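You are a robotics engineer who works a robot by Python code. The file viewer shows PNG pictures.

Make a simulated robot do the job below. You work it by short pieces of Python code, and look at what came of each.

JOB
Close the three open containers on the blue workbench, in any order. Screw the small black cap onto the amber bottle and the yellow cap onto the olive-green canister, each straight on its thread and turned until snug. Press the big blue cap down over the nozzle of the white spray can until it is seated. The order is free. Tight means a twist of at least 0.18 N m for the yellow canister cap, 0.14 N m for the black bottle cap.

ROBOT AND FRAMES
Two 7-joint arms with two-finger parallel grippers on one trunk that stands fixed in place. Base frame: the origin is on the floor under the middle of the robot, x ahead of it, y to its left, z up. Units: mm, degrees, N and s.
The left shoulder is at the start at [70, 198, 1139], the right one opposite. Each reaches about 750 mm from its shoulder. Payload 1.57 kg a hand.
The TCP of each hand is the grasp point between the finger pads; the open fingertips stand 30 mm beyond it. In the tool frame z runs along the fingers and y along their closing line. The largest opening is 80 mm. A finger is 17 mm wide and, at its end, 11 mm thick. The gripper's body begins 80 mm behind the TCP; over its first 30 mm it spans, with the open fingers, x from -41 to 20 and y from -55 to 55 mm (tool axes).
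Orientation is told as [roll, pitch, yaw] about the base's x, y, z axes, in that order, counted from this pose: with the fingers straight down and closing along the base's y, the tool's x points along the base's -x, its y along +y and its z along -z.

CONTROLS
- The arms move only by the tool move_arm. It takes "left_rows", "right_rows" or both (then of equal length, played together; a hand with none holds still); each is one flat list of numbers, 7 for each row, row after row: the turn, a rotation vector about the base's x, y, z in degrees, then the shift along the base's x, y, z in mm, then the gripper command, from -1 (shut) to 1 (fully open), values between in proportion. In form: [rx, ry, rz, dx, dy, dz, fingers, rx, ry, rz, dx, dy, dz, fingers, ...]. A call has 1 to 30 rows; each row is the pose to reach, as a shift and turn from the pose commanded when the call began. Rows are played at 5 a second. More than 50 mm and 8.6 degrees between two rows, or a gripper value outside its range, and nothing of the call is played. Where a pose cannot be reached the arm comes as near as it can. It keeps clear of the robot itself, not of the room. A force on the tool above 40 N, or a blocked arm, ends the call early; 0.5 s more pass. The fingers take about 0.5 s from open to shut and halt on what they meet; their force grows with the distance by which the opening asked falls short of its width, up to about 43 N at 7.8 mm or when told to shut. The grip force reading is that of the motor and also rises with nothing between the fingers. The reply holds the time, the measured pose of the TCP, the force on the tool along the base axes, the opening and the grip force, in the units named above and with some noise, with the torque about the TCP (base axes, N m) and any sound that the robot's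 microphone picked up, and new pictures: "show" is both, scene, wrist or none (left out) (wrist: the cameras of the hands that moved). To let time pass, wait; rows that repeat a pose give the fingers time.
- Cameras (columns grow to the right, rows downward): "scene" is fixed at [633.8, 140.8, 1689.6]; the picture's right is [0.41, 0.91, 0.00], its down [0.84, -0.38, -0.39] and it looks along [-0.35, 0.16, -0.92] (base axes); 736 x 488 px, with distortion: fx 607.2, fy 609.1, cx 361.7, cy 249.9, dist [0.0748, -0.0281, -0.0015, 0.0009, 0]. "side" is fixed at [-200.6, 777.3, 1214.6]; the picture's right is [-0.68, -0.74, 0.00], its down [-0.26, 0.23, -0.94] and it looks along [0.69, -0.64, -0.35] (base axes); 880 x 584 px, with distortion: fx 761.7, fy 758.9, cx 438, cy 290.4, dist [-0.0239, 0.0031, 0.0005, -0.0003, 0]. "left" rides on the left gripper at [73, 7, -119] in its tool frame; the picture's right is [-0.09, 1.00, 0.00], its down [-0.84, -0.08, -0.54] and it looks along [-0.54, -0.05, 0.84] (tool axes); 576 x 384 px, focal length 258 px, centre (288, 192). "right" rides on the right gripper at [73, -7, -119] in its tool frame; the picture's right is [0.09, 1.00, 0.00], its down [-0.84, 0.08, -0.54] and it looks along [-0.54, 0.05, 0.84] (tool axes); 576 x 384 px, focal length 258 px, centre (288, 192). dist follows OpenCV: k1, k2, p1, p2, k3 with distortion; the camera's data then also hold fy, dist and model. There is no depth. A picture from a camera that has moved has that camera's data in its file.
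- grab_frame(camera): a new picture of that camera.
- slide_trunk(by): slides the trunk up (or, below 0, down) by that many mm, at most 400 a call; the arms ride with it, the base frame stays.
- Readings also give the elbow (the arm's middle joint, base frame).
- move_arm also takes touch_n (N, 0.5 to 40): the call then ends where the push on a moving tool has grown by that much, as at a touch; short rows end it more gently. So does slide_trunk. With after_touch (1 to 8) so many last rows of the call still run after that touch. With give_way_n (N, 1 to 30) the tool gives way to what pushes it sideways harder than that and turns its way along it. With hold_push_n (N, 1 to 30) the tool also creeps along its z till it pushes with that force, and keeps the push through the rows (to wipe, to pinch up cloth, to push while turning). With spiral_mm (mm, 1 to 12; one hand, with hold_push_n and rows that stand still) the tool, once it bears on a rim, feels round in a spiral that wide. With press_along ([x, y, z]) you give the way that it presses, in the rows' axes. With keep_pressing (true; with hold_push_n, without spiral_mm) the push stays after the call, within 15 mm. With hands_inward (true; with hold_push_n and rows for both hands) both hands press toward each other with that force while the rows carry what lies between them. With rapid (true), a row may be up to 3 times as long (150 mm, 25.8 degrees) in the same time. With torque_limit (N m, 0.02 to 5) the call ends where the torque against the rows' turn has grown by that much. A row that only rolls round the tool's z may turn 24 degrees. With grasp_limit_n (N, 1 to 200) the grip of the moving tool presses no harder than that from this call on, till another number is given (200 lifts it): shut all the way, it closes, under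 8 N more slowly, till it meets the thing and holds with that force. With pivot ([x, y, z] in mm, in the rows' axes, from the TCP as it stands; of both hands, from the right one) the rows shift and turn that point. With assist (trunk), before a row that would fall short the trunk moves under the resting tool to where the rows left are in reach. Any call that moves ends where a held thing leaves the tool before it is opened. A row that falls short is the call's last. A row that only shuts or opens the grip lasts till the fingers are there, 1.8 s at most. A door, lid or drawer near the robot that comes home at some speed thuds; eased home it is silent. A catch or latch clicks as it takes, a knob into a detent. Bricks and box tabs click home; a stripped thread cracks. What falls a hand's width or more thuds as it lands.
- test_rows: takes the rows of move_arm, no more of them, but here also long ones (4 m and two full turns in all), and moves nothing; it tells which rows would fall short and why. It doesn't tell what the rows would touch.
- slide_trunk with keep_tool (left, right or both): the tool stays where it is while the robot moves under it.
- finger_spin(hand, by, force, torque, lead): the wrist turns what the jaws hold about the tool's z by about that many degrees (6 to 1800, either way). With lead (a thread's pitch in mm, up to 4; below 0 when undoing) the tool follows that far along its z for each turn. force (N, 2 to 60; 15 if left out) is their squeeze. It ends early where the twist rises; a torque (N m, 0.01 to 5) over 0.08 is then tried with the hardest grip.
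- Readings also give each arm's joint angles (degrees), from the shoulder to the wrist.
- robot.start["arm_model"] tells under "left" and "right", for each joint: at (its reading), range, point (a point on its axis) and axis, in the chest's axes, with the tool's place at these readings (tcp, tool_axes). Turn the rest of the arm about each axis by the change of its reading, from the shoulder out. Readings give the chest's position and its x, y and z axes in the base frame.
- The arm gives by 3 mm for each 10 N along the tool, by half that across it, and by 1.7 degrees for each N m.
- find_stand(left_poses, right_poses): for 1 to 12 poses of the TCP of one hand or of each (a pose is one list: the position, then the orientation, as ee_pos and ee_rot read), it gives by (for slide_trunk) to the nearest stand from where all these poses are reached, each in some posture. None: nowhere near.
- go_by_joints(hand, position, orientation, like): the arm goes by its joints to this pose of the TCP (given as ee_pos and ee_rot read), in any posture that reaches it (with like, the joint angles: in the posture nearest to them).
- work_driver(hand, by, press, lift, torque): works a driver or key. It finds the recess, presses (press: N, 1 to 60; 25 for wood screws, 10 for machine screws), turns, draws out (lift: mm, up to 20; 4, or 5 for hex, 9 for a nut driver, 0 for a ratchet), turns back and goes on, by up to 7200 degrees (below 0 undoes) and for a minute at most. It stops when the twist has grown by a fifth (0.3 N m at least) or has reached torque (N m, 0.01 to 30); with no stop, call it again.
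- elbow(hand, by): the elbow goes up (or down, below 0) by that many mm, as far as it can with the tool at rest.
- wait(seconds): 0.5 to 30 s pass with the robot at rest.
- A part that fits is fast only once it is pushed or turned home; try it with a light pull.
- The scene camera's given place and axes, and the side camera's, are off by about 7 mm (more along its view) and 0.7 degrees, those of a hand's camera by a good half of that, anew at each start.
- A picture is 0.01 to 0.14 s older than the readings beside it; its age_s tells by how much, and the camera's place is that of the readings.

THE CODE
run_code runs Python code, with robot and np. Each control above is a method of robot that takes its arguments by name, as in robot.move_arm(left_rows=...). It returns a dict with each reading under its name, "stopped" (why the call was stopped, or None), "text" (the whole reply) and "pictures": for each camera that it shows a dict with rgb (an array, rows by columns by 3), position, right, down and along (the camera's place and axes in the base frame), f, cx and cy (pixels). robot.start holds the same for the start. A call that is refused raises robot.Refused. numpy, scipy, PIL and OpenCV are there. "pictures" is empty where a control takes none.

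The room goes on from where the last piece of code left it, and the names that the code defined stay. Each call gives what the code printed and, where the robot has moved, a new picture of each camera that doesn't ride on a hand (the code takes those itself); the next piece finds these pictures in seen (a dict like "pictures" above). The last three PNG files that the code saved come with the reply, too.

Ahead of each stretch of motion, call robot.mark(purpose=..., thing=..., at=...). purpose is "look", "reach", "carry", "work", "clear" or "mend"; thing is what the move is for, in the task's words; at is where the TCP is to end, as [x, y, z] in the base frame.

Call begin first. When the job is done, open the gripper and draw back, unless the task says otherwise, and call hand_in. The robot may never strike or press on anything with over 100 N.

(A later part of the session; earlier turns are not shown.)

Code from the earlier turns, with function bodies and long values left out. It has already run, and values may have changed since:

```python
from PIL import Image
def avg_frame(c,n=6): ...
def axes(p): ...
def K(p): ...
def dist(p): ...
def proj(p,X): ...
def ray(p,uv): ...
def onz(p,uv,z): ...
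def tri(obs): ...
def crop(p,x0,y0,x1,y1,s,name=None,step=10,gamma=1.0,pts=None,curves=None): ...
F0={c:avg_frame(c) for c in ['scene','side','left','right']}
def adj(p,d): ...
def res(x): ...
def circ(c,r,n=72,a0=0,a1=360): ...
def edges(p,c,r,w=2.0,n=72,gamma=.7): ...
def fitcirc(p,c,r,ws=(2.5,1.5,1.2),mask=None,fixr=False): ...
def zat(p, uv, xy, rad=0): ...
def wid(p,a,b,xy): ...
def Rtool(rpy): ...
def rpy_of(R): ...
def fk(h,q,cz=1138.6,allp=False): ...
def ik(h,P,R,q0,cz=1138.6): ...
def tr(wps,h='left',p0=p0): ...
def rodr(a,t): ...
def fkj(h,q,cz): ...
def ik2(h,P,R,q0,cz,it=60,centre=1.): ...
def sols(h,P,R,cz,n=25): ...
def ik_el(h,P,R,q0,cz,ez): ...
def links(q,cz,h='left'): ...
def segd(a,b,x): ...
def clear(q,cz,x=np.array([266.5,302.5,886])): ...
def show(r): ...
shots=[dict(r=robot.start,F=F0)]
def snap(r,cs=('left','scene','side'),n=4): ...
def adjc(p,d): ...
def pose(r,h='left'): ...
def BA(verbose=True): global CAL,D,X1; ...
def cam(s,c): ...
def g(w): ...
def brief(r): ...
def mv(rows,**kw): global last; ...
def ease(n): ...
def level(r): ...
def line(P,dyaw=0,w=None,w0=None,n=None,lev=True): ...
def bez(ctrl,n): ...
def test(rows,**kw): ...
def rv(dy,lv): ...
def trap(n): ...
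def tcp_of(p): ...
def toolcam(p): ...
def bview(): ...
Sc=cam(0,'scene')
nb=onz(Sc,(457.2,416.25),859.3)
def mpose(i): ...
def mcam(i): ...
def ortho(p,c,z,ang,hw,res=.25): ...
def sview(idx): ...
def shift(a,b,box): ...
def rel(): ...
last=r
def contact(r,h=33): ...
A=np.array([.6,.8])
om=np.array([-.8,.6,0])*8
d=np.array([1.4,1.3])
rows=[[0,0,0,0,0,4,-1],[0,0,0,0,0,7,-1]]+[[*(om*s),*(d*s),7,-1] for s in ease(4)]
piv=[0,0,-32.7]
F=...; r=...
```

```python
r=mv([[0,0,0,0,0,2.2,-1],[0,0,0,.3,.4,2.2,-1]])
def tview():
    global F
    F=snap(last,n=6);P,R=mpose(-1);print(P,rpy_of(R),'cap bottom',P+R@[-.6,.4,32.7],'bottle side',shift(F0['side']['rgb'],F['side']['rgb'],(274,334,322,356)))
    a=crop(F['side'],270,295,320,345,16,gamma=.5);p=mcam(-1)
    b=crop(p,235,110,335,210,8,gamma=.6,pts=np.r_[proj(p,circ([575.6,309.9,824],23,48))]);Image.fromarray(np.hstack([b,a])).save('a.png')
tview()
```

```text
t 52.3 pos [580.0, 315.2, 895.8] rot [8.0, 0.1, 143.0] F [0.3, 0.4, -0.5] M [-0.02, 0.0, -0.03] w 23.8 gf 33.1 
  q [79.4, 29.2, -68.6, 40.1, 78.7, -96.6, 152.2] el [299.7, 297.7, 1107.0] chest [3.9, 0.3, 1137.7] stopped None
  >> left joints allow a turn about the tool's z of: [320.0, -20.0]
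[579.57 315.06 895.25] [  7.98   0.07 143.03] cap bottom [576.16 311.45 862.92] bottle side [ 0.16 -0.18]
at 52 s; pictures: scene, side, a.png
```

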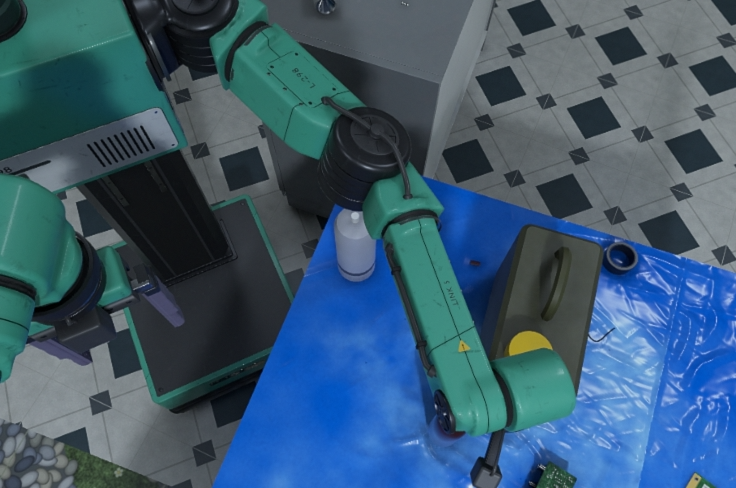

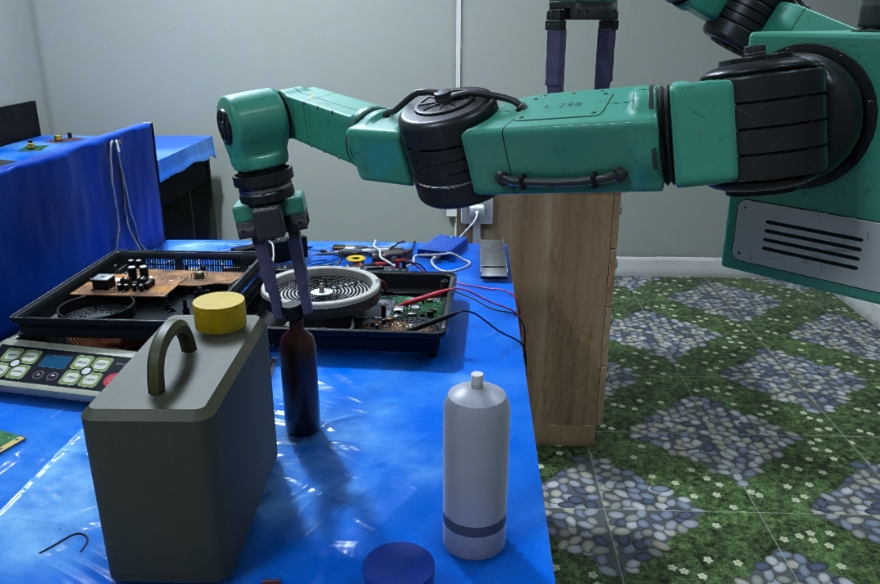

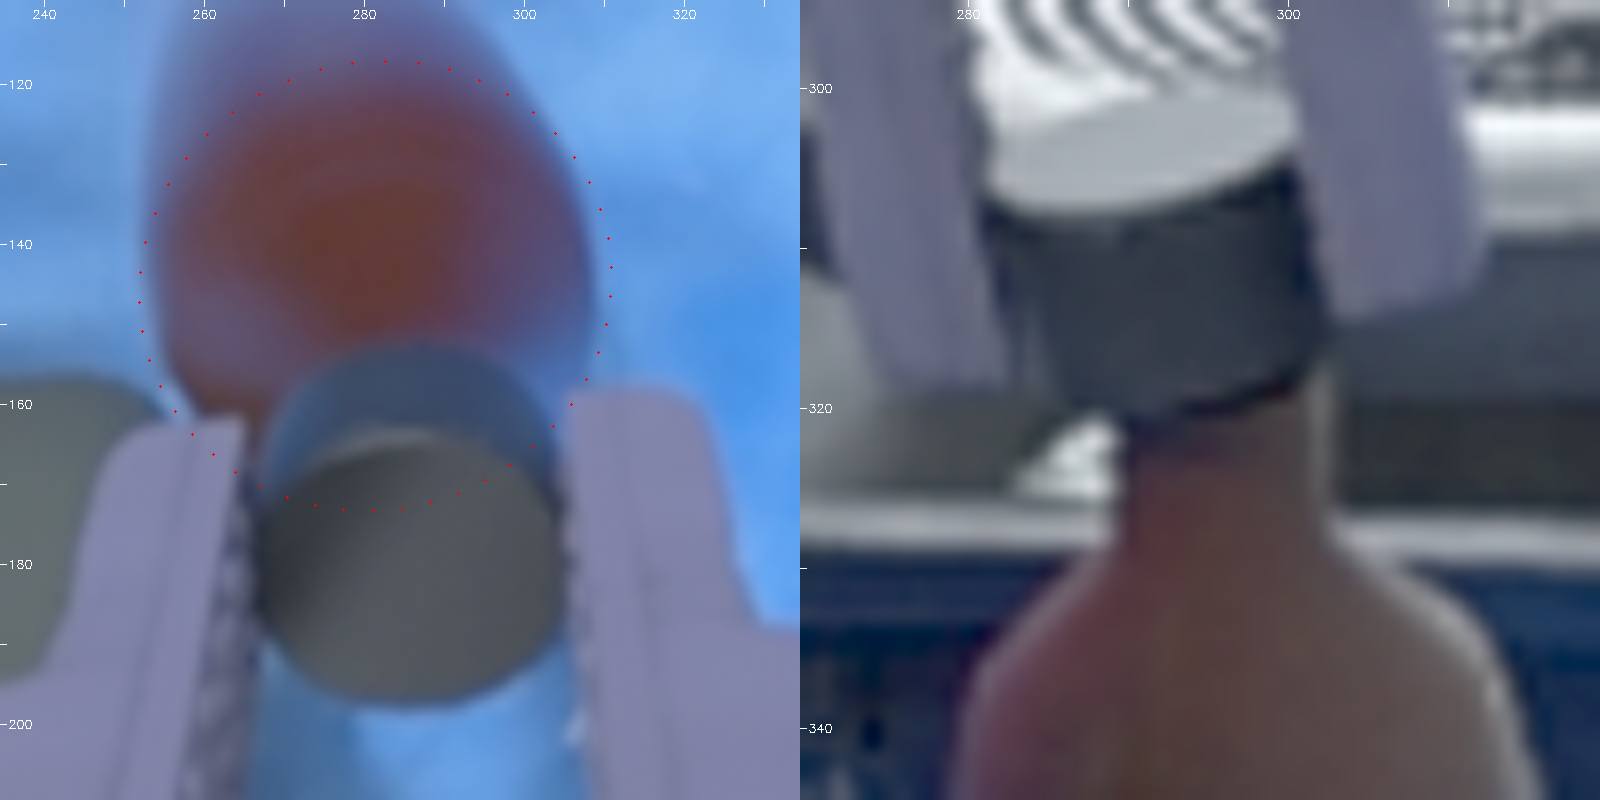

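```python
P,R=mpose(-1);piv=[float(x) for x in R@[-.6,.4,32]]
seq=[(0,1.4,0),(0,2.6,0),(.7,2.9,0),(1.4,3.2,0),(2,3.5,0),(2.3,4.2,0),(2.3,5.2,.1),(2.3,6.2,.2),(2.3,7,.3)]
rows=[[*(-om*t),*(-A*b),-z,-1] for b,z,t in seq]
r=mv(rows,pivot=piv,touch_n=5)
tview()
```

```text
t 54.5 pos [577.0, 311.3, 888.7] rot [5.8, 0.1, 142.8] F [-0.6, 0.5, -0.4] M [0.04, 0.01, 0.0] w 23.8 gf 33.2 
  q [76.4, 33.4, -68.0, 49.9, 77.4, -95.5, 157.1] el [288.3, 314.9, 1096.1] chest [4.0, 0.3, 1137.7] stopped None
  >> left joints allow a turn about the tool's z of: [330.0, -10.0]
[577.01 311.36 888.45] [  5.81   0.17 142.92] cap bottom [574.37 308.7  855.95] bottle side [ 0.78 -0.1 ]
at 55 s; pictures: scene, side, a.png
```

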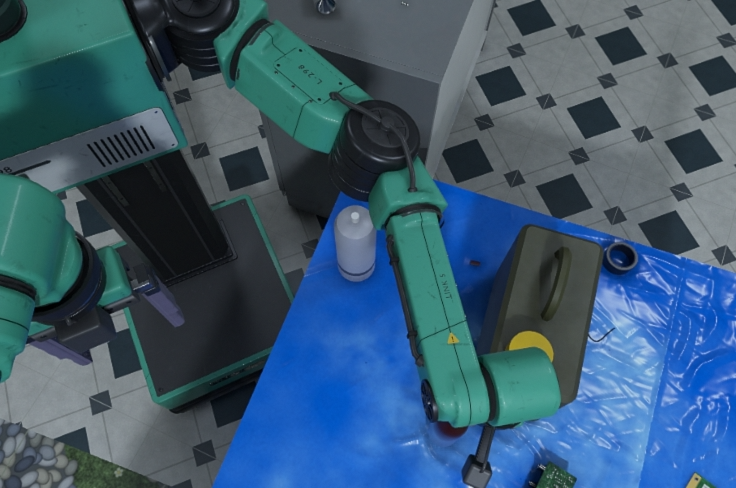

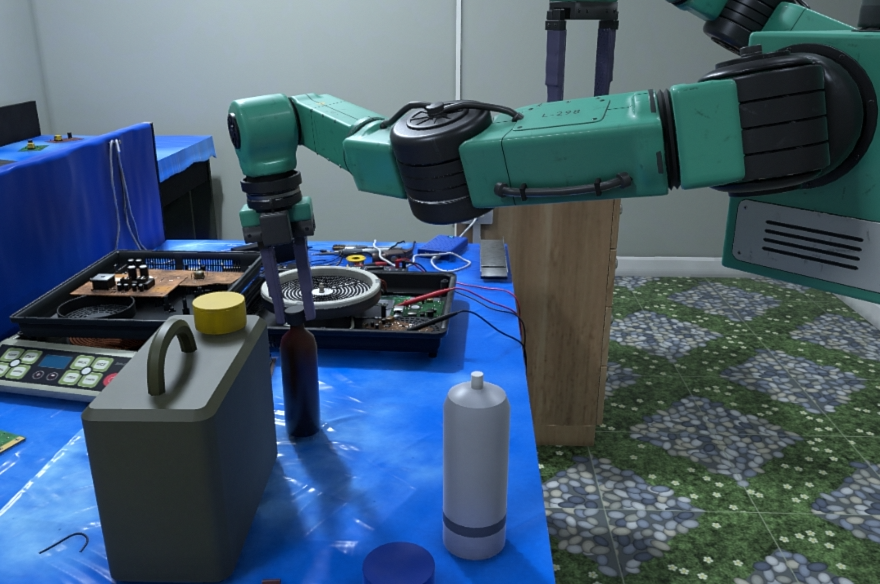

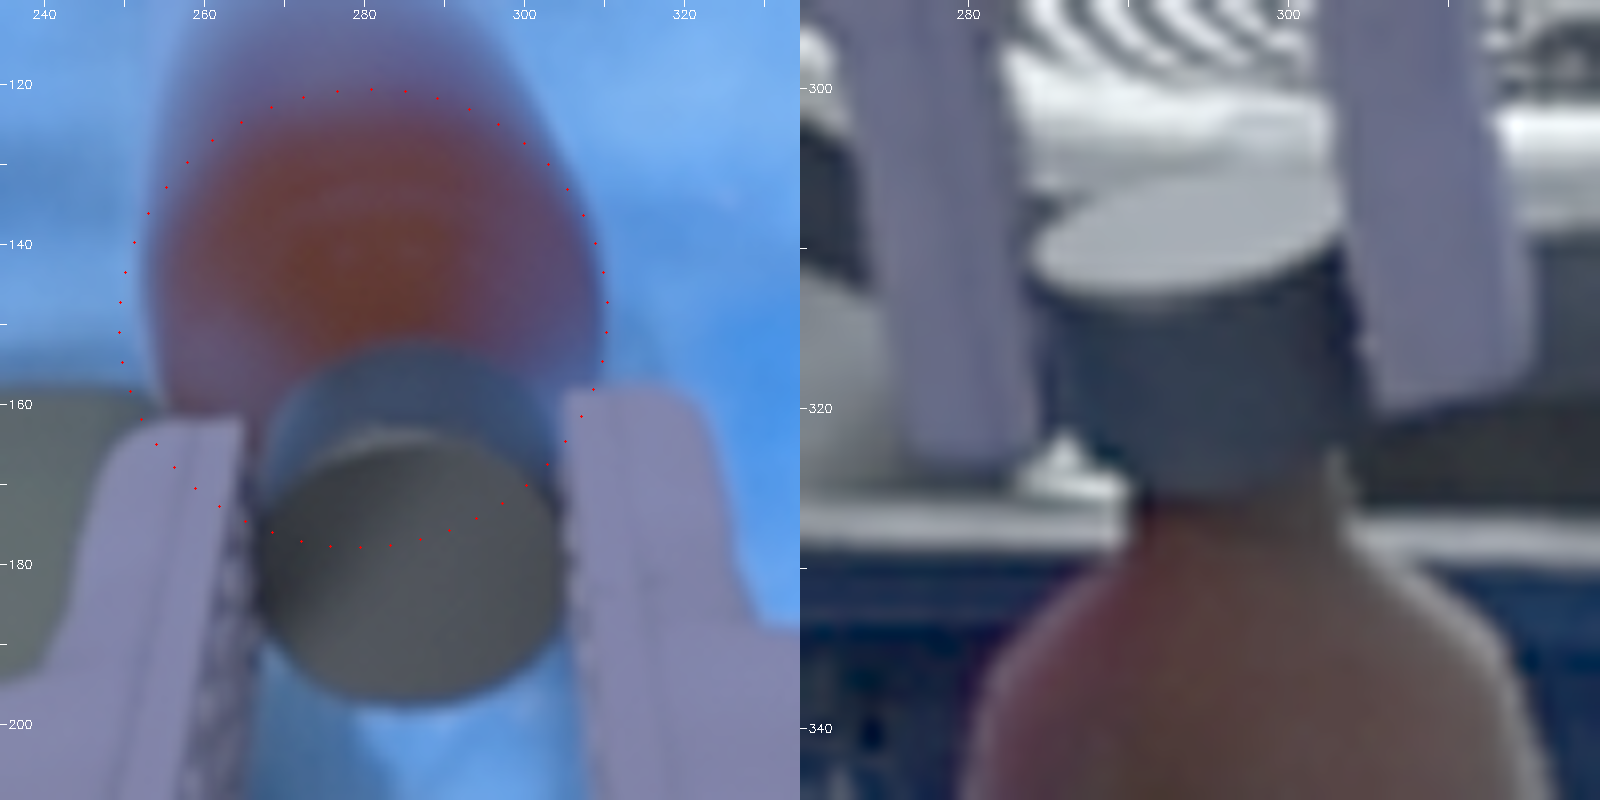

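```python
P,R=mpose(-1);piv=[float(x) for x in R@[-.6,.4,31]]
lv=np.degrees(np.cross(R[:,2],[0,0,-1.]));d=np.array([.8,.8])
rows=[[*(lv*s),*(d*s),-.5*s,-1] for s in ease(4)]+[[*lv,*d,-z,-1] for z in np.arange(1,14,1.3)]
r=mv(rows,pivot=piv,touch_n=4)
tview()
```

```text
t 57.5 pos [576.5, 310.4, 881.6] rot [0.0, -0.2, 142.9] F [0.3, 0.4, 0.8] M [-0.02, 0.04, 0.0] w 23.8 gf 32.3 
  q [73.3, 38.0, -68.7, 61.7, 73.3, -93.2, 163.7] el [275.7, 333.3, 1085.2] chest [3.8, 0.3, 1137.7] stopped stopped in row 12 (left hand): the force on the tool changed by as much as was asked; the commanded pose now lies on the row's line, as far along as the tool got
  >> left joints allow a turn about the tool's z of: [330.0, -10.0]
  >> stopped in row 12 (left hand): the force on the tool changed by as much as was asked; the commanded pose now lies on the row's line, as far along as the tool got
[576.34 310.3  881.55] [  0.    -0.14 142.9 ] cap bottom [575.55 310.39 848.85] bottle side [ 0.26 -0.04]
at 58 s; pictures: scene, side, a.png
```

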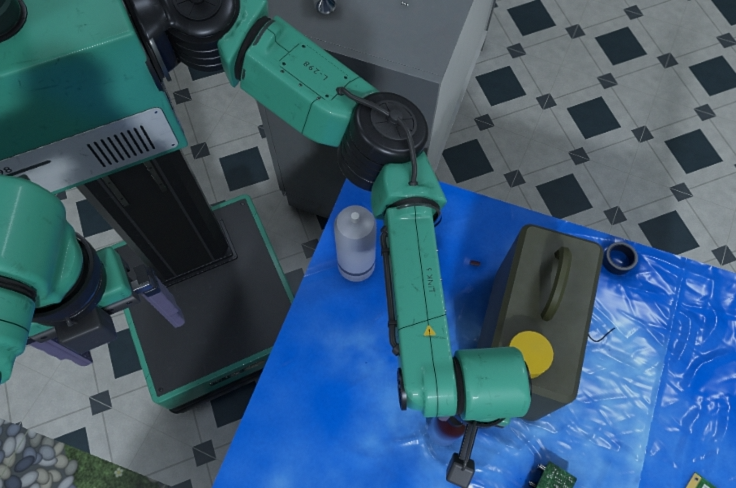

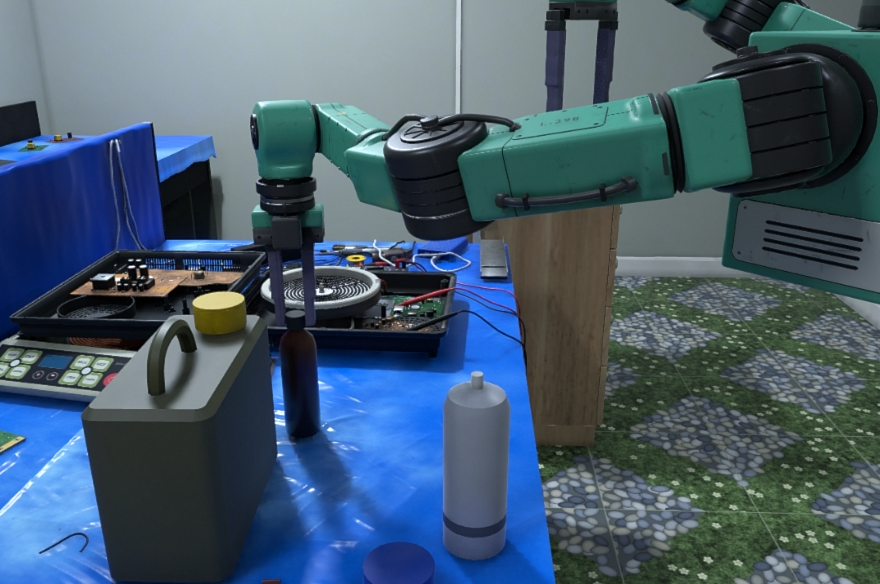

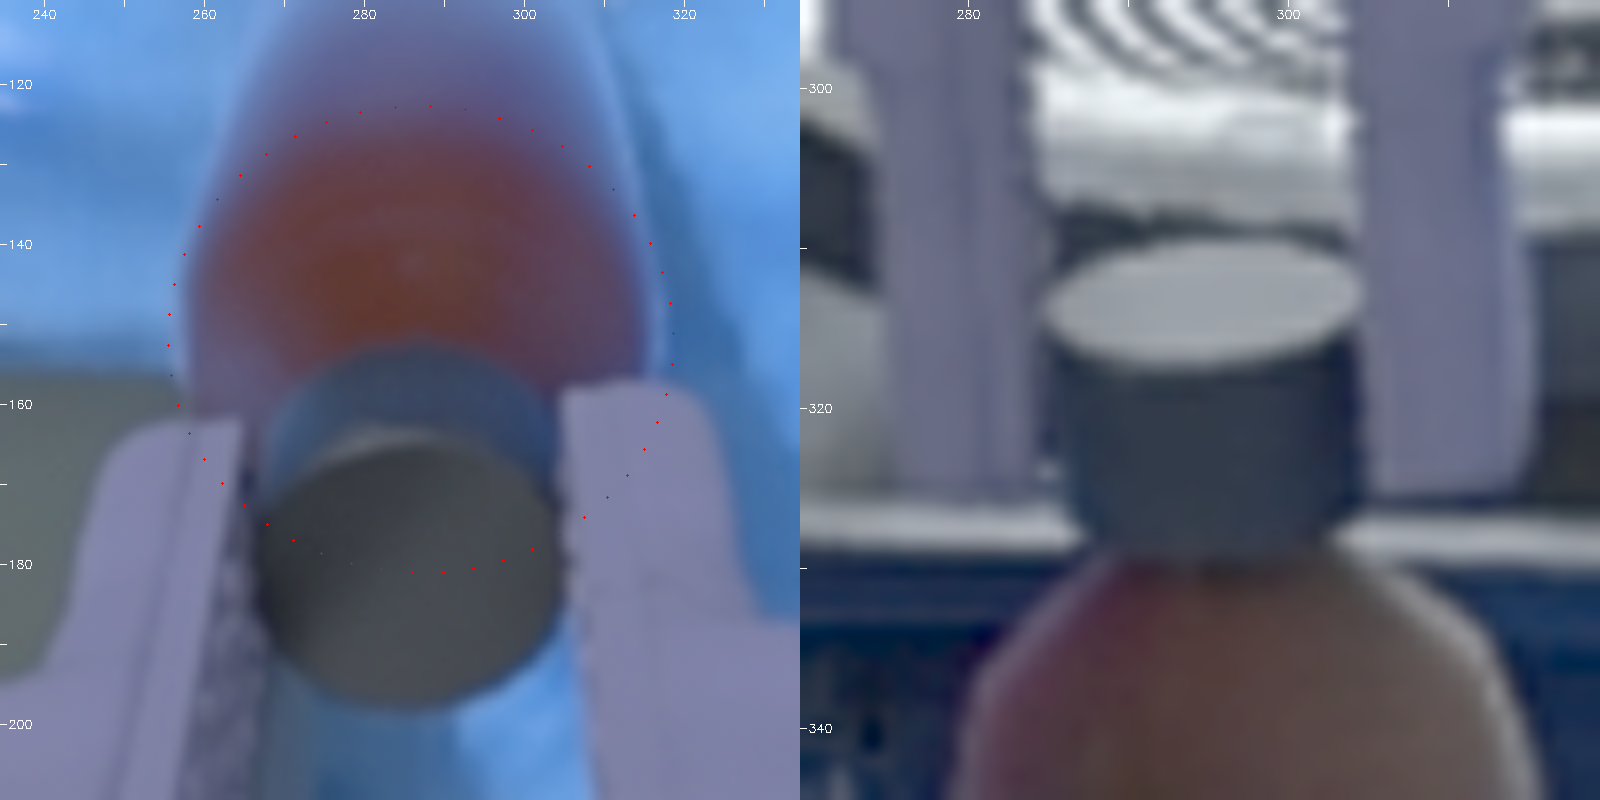

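```python
robot.mark(purpose='work',thing='small black cap',at=[576,310,879])
P,R=mpose(-1);piv=[float(x) for x in R@[-.6,.3,0]]
a=np.cumsum([0,4,9]+[12]*17+[8])
rows=[[0,0,-x,.3,0,0,-1] for x in a]
r=mv(rows,hold_push_n=11,torque_limit=0.1,pivot=piv,grasp_limit_n=200)
tview()
```

```text
t 62.2 pos [574.2, 308.8, 880.0] rot [0.2, -0.2, -82.1] F [0.8, -0.2, 11.9] M [-0.1, -0.03, 0.05] w 23.7 gf 42.5 
  q [75.1, 38.8, -73.0, 61.8, 76.2, -90.8, -61.0] el [275.8, 334.4, 1092.5] chest [2.5, -0.3, 1138.9] stopped None
  >> left joints allow a turn about the tool's z of: [110.0, -240.0]
[574.23 309.12 879.71] [  0.15  -0.07 -82.05] cap bottom [574.8  308.55 847.01] bottle side [0.88 0.17]
at 62 s; pictures: scene, side, a.png
```

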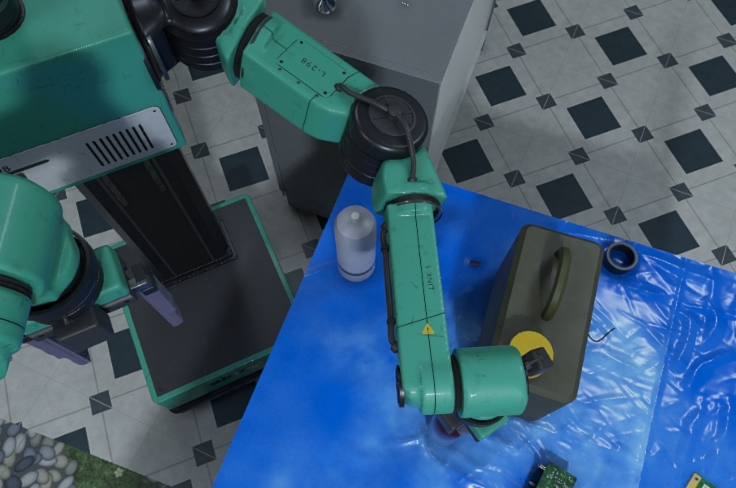

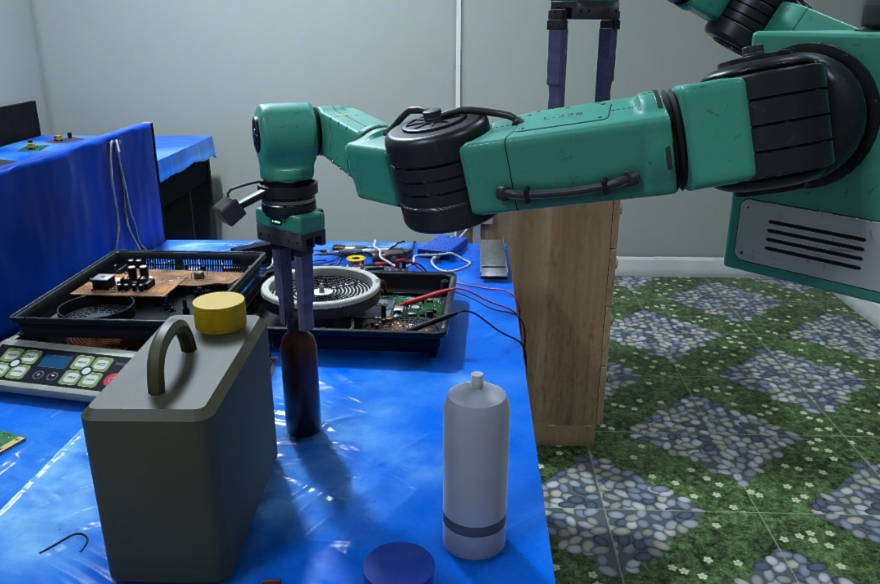

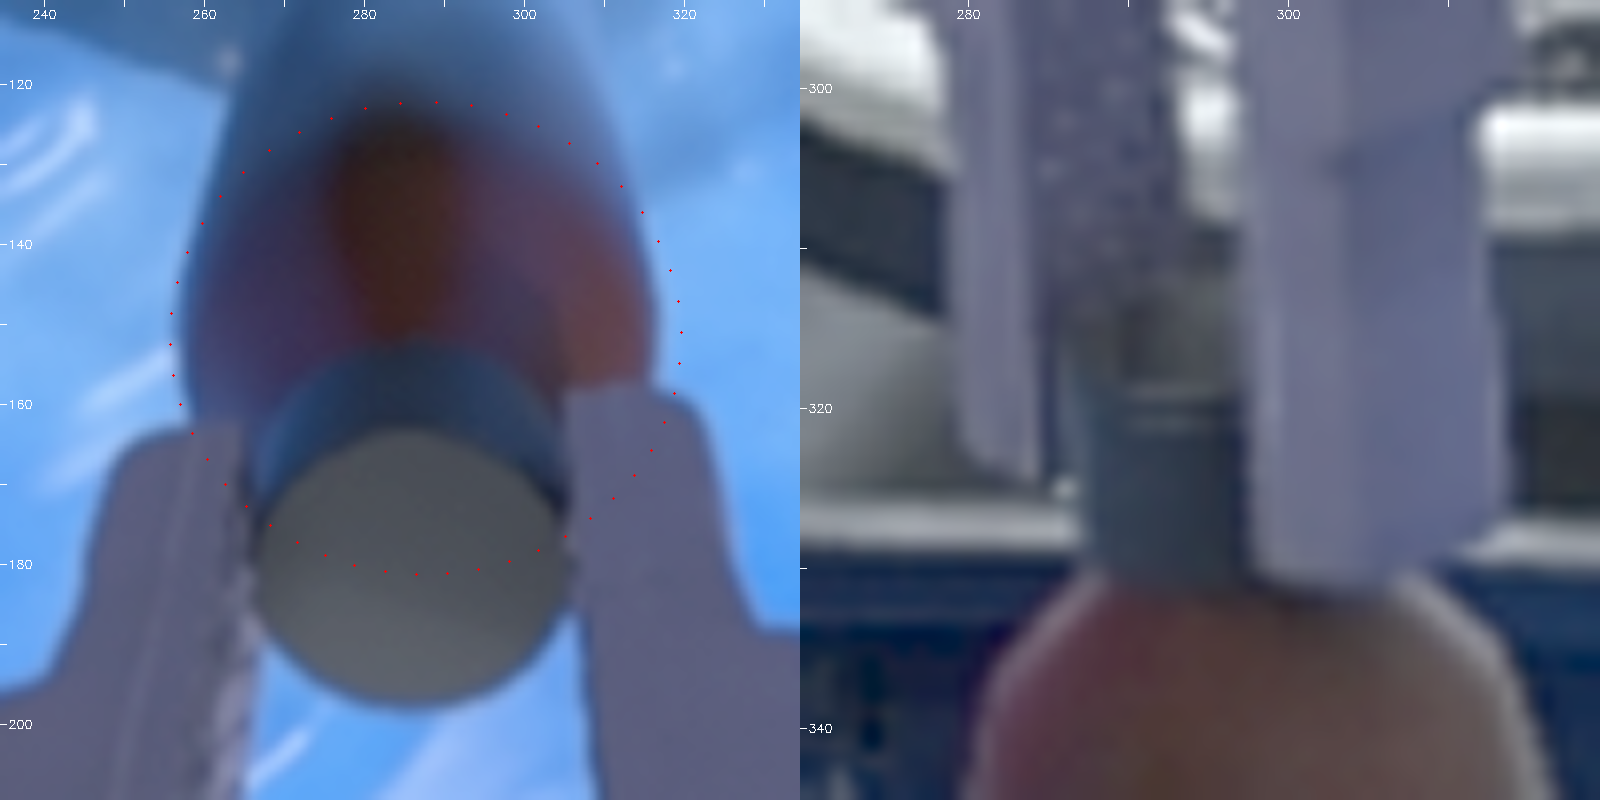

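```python
P,R=mpose(-1);piv=[float(x) for x in R@[-.6,.3,0]]
a=np.cumsum([1,3,5,5,5,4]+[3]*14)
rows=[[0,0,-x,1.0*min(1,(i+1)/4),1.0*min(1,(i+1)/4),0,-1] for i,x in enumerate(a)]
r=mv(rows,hold_push_n=24,torque_limit=0.17,pivot=piv)
tview()
Image.fromarray(np.hstack([crop(f,260,295,340,445,6,gamma=.6) for f in (F0['side'],F['side'])])).save('b.png')
```

```text
t 67.7 pos [576.2, 309.0, 879.3] rot [-0.1, 0.5, -146.3] F [-0.1, 0.1, 24.6] M [-0.07, 0.04, 0.15] w 23.7 gf 42.3 
  q [75.7, 38.0, -74.3, 60.1, 76.6, -90.0, -125.8] el [280.7, 330.0, 1093.2] chest [-1.3, -1.3, 1138.6] stopped None
  >> left joints allow a turn about the tool's z of: [40.0, -320.0]
[575.46 308.56 879.58] [  -0.08    0.5  -146.35] cap bottom [575.39 308.09 846.88] bottle side [0.1  0.11]
at 68 s; pictures: scene, side, a.png, b.png
```

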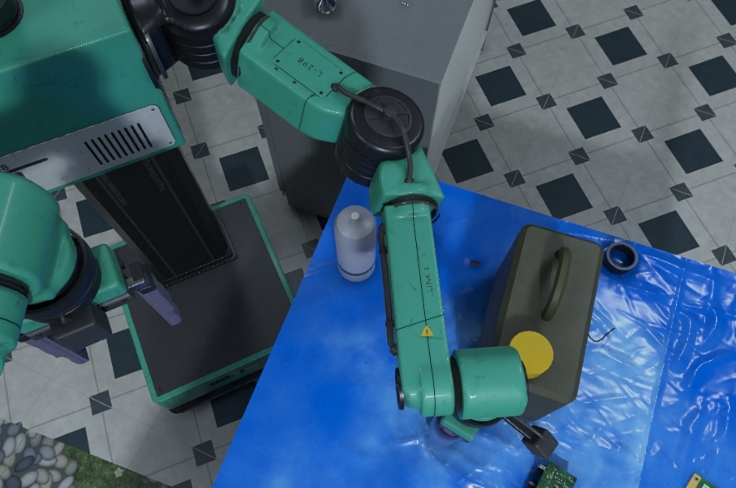

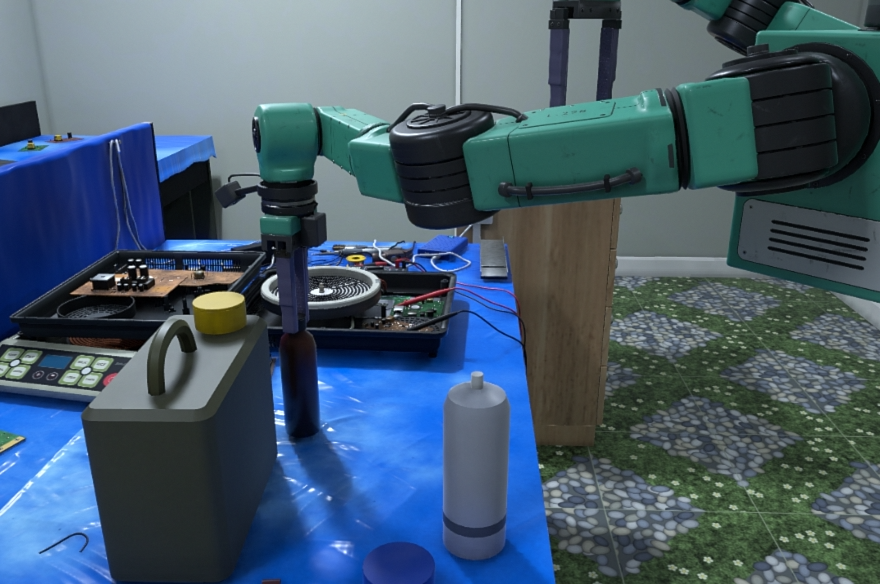

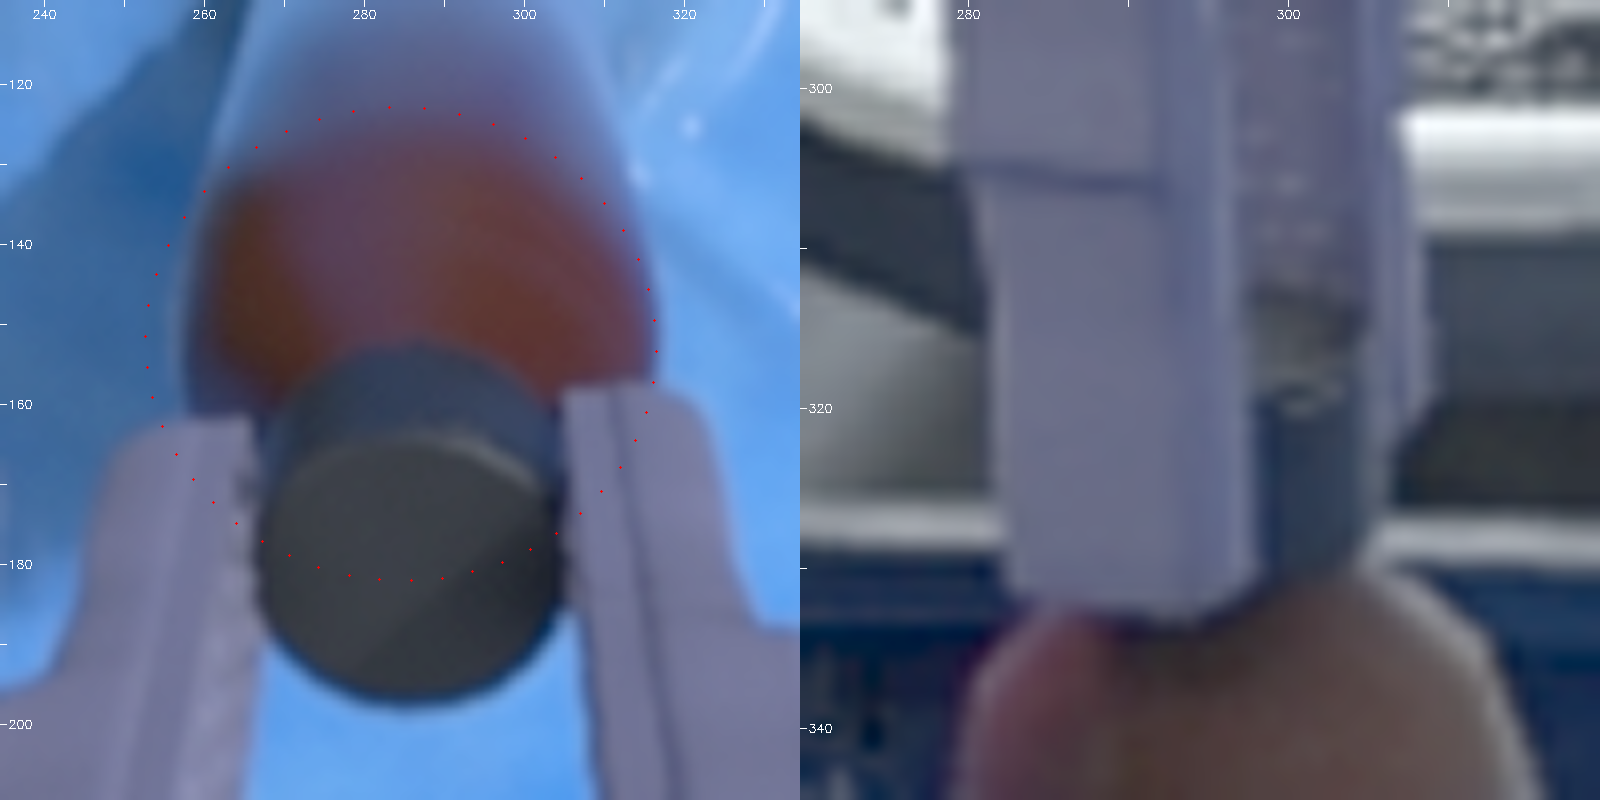

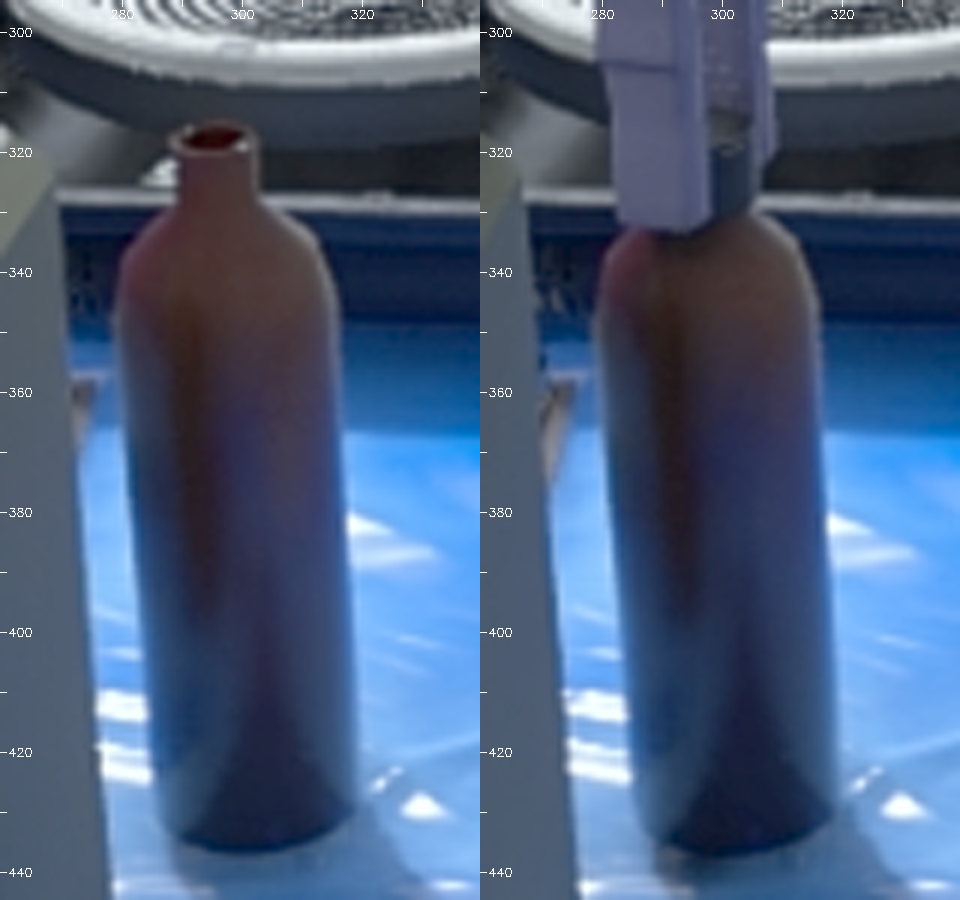

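```python
P,R=mpose(-1);piv=[float(x) for x in R@[-.6,.3,0]]
a=[0,1,2.5,4,5.5,7,8,8,8]
rows=[[0,0,-x,0,0,0,-1] for x in a]
r=mv(rows,hold_push_n=30,torque_limit=0.2,pivot=piv)
r=robot.wait(seconds=.5);last=r;brief(r)
```

```text
t 69.7 pos [576.6, 308.9, 879.3] rot [0.1, 0.5, -154.5] F [0.1, -0.7, 30.1] M [-0.06, 0.15, 0.13] w 23.7 gf 42.5 
  q [75.8, 37.6, -74.4, 59.4, 76.7, -89.7, -134.3] el [280.8, 330.6, 1093.1] chest [-2.6, -1.6, 1138.3] stopped None
  >> left joints allow a turn about the tool's z of: [30.0, -310.0]
t 70.2 pos [576.7, 308.9, 879.3] rot [0.1, 0.6, -154.7] F [-1.2, -0.8, 30.1] M [-0.06, 0.12, 0.05] w 23.7 gf 42.7 
  q [75.8, 37.6, -74.4, 59.4, 76.7, -89.7, -134.4] el [280.8, 330.6, 1093.1] chest [-2.5, -1.5, 1138.3] stopped None
at 70 s; pictures: scene, side
```

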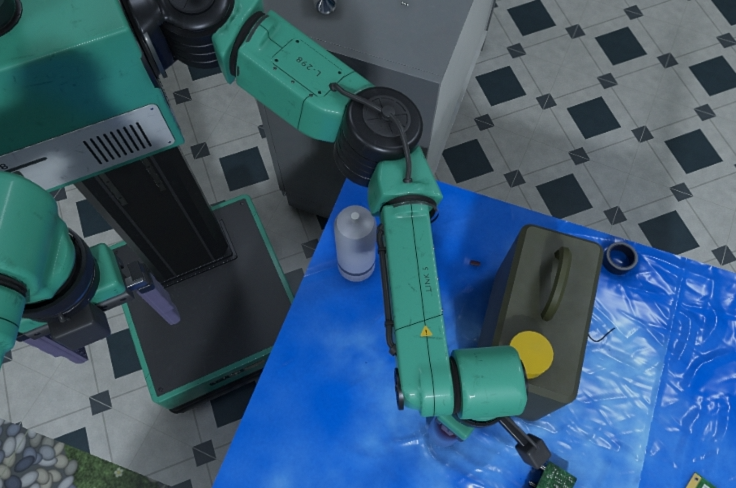

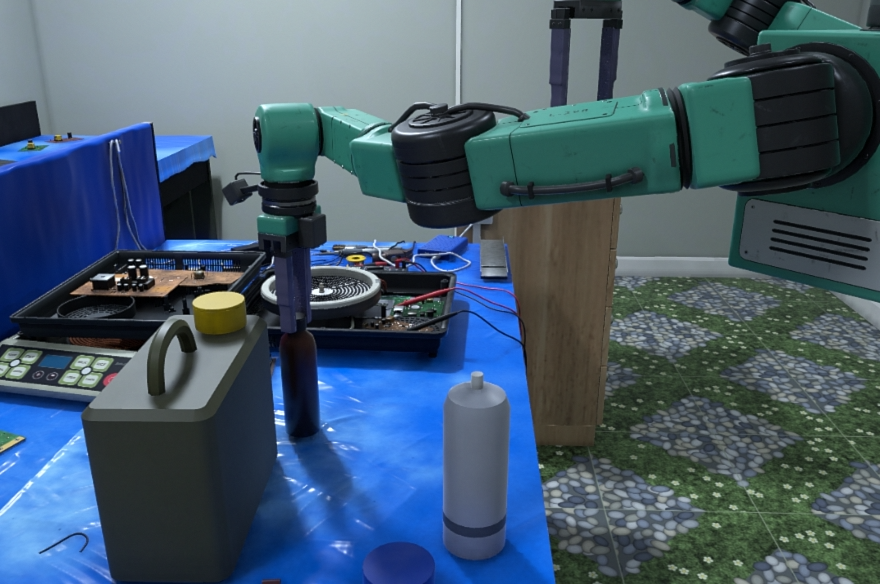

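```python
F=snap(last)
a=[1,2.5,4,5.5,7,8.5]
rows=[[0,0,-x,0,0,0,-1] for x in a]
r=mv(rows,hold_push_n=30,torque_limit=0.2,pivot=piv)
tview()
N=len(shots)
for i in range(N-5,N):
    f=shots[i]['F'];ref=shots[N-5]['F']
    print(i,mpose(i)[0],shots[i]['r']['left_ft_force'][2],'wrist',shift(ref['side']['rgb'],f['side']['rgb'],(248,95,322,182)),'bottle',shift(F0['side']['rgb'],f['side']['rgb'],(274,336,322,356)),'foot',shift(F0['side']['rgb'],f['side']['rgb'],(286,420,320,440)))
```

```text
t 72.7 pos [576.8, 310.2, 879.8] rot [0.2, 0.6, -163.1] F [-0.6, 0.0, 28.3] M [-0.05, 0.13, 0.14] w 23.7 gf 42.8 
  q [75.8, 37.9, -74.4, 59.7, 76.9, -89.6, -142.8] el [280.1, 332.7, 1094.3] chest [-1.4, -2.2, 1139.0] stopped None
  >> left joints allow a turn about the tool's z of: [30.0, -320.0]
[576.04 308.8  878.68] [   0.18    0.66 -163.06] cap bottom [575.97 308.26 845.98] bottle side [0.43 0.08]
21 [576.34 310.3  881.55] 0.8 wrist [0. 0.] bottle [ 0.24 -0.21] foot [0.57 0.82]
22 [574.23 309.12 879.71] 11.9 wrist [1.69 2.46] bottle [0.88 0.06] foot [1.13 0.72]
23 [575.46 308.56 879.58] 24.6 wrist [1.72 2.75] bottle [0.14 0.04] foot [0.14 0.75]
24 [576.06 309.02 879.82] 30.1 wrist [2.59 2.84] bottle [ 0.25 -0.11] foot [0.21 0.54]
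25 [576.04 308.8  878.68] 28.3 wrist [3.07 2.85] bottle [0.48 0.02] foot [0.28 0.29]
at 73 s; pictures: scene, side, a.png
```

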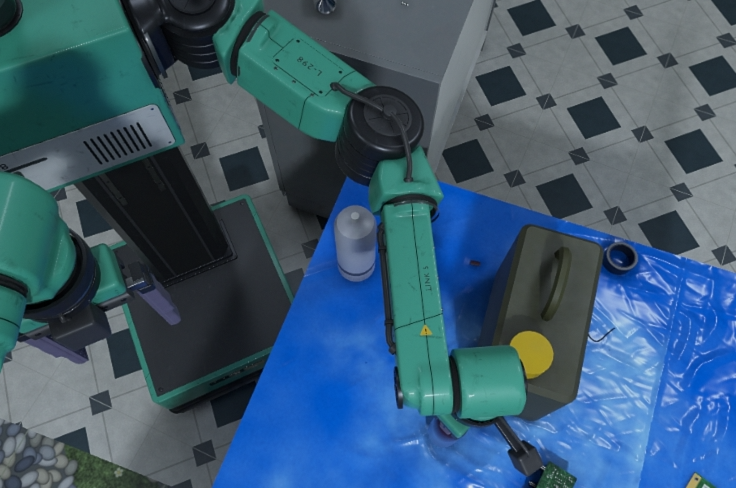

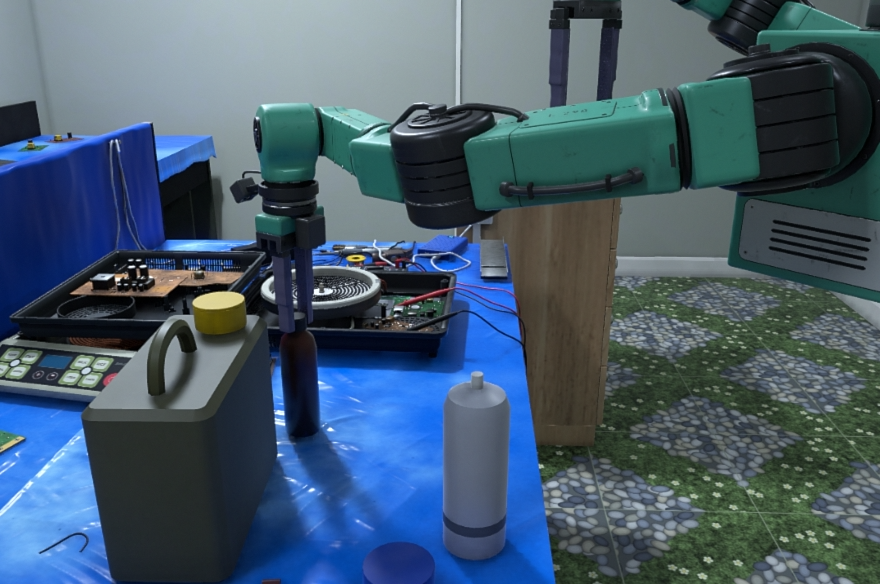

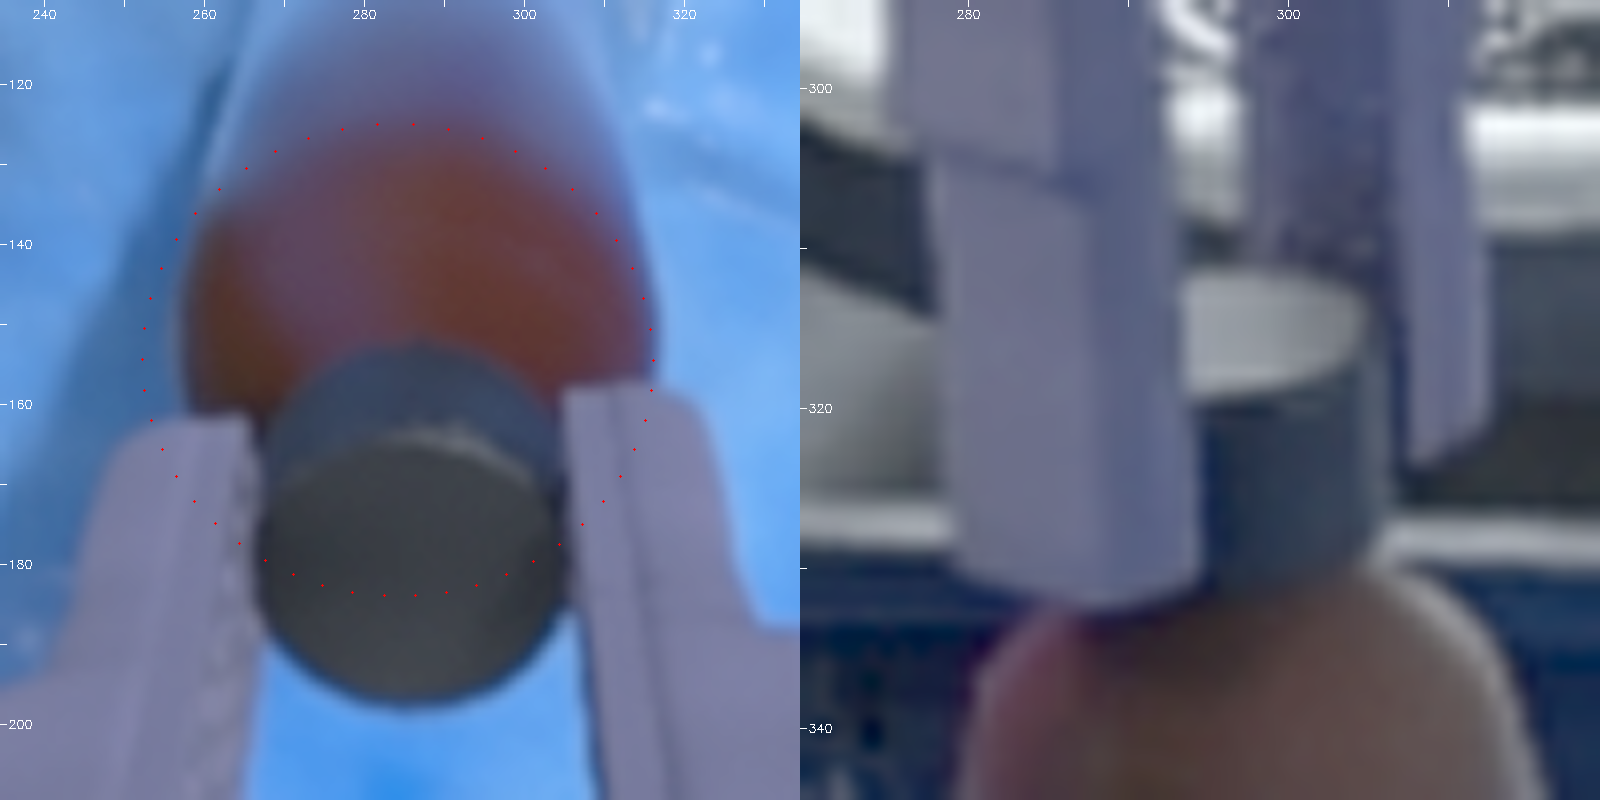

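```python
qR=np.array(last['right_joint angles']);print(qR,last['right_ee_pos'],last['right_ee_rot'])
for G in [(576,310,800),(545,265,830),(525,240,820),(505,205,810),(490,180,810)]:
    for pitch,yaw in [(-60,55),(-70,60),(-80,65)]:
        R=Rtool([0,pitch,yaw]);Pt=np.array(G)-R[:,2]*8
        q,e,pts=ik2('right',Pt,R,qR,1138.6,it=80)
        ss=sols('right',Pt,R,1138.6,8)
        print(G,pitch,yaw,q.round(),round(e,1),pts[3].round(),'| best',(ss[0][0].round(),round(ss[0][1])) if ss else None)
```

```text
[ 106.6   14.8  -72.1   74.2  -79.4  115.2 -115.7] [387.5, 4.7, 1133.8] [0.1, -0.1, 0.0]
(576, 310, 800) -60 55 [ 67. -23. -31.   2.  57. -11. -48.] 276.0 [ 287.  -89. 1074.] | best None
(576, 310, 800) -70 60 [  74.  -17. -115.   22. -160.   -9. -101.] 191.6 [ 271.  -80. 1044.] | best None
(576, 310, 800) -80 65 [  61.  -13.  -83.   22. -164.  -21. -121.] 132.9 [ 266.  -76. 1038.] | best None
(545, 265, 830) -60 55 [  59.  -14.  -86.   31.  -90.   12. -172.] 129.1 [ 275. -112. 1020.] | best (array([  64.,  -12., -109.,   47.,   10.,  -10.,   74.]), 11)
(545, 265, 830) -70 60 [  75.  -19. -121.   30. -138.  -11. -121.] 0.0 [ 287.  -95. 1066.] | best (array([ 48., -12., -83.,  45.,  19.,  -3.,  30.]), 11)
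(545, 265, 830) -80 65 [  62.  -23. -113.    2. -152.  -33. -120.] 73.6 [ 260.  -78. 1027.] | best (array([ 53., -15., -99.,  36.,  48.,  18.,  16.]), 8)
(525, 240, 820) -60 55 [  80.  -11. -118.   49. -123.    5. -134.] 0.0 [ 306. -129. 1086.] | best (array([ 45.,  -5., -80.,  64.,  15., -24.,  33.]), 18)
(525, 240, 820) -70 60 [  71.   -6. -109.   46. -133.   -6. -142.] 0.0 [ 300. -147. 1049.] | best (array([ 37.,  -5., -71.,  62.,  25., -12.,   9.]), 18)
(525, 240, 820) -80 65 [  66.  -10. -113.   33. -133.  -26. -142.] 0.0 [ 288. -132. 1032.] | best (array([ 39.,  -5., -62.,  60.,  96., -12., -66.]), 18)
(505, 205, 810) -60 55 [  71.    4. -101.   65. -142.   15. -137.] 0.0 [ 306. -190. 1052.] | best (array([ 34.,   2., -71.,  77.,  13., -29.,  23.]), 25)
(505, 205, 810) -70 60 [  63.    7.  -97.   61. -140.   -1. -149.] 0.0 [ 294. -201. 1023.] | best (array([  63.,    7.,  -97.,   61., -140.,   -1., -149.]), 23)
(505, 205, 810) -80 65 [  64.    3. -106.   49. -133.  -23. -152.] 0.0 [ 292. -186. 1020.] | best (array([ 29.,   3., -58.,  73.,  81., -15., -56.]), 26)
(490, 180, 810) -60 55 [  67.   12.  -96.   76. -146.   18. -139.] 0.0 [ 300. -225. 1038.] | best (array([ 25.,   5., -64.,  86.,  13., -34.,  13.]), 28)
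(490, 180, 810) -70 60 [  59.   15.  -92.   71. -144.    2. -151.] 0.0 [ 285. -236. 1011.] | best (array([ 32.,  12., -75.,  80.,   7., -11.,  30.]), 35)
(490, 180, 810) -80 65 [  61.   12. -101.   60. -137.  -20. -155.] 0.0 [ 287. -223. 1012.] | best (array([ 23.,   7., -54.,  82.,  74., -18., -53.]), 30)
at 73 s; pictures: none, as the robot has not moved
```

```python
robot.mark(purpose='carry',thing='amber bottle',at=[510,213,909])
r=mv([[0,0,0,0,0,z,-1] for z in (4,10,16,23,31,38,42)])
F=snap(r);print(mpose(-1)[0],rpy_of(mpose(-1)[1]))
Image.fromarray(np.hstack([crop(f,250,265,350,445,5,gamma=.6) for f in (F0['side'],F['side'])])).save('b.png')
```

```text
t 75.0 pos [577.4, 310.4, 903.9] rot [-0.1, -0.1, -163.4] F [0.0, -0.1, -1.0] M [0.02, 0.0, 0.02] w 23.7 gf 42.9 
  q [78.1, 39.1, -73.0, 62.1, 77.4, -93.7, -142.1] el [278.9, 337.1, 1104.5] chest [4.5, 1.0, 1137.5] stopped None
  >> left joints allow a turn about the tool's z of: [30.0, -320.0]
[577.7  310.83 904.1 ] [  -0.08   -0.01 -163.37]
at 75 s; pictures: scene, side, b.png
```

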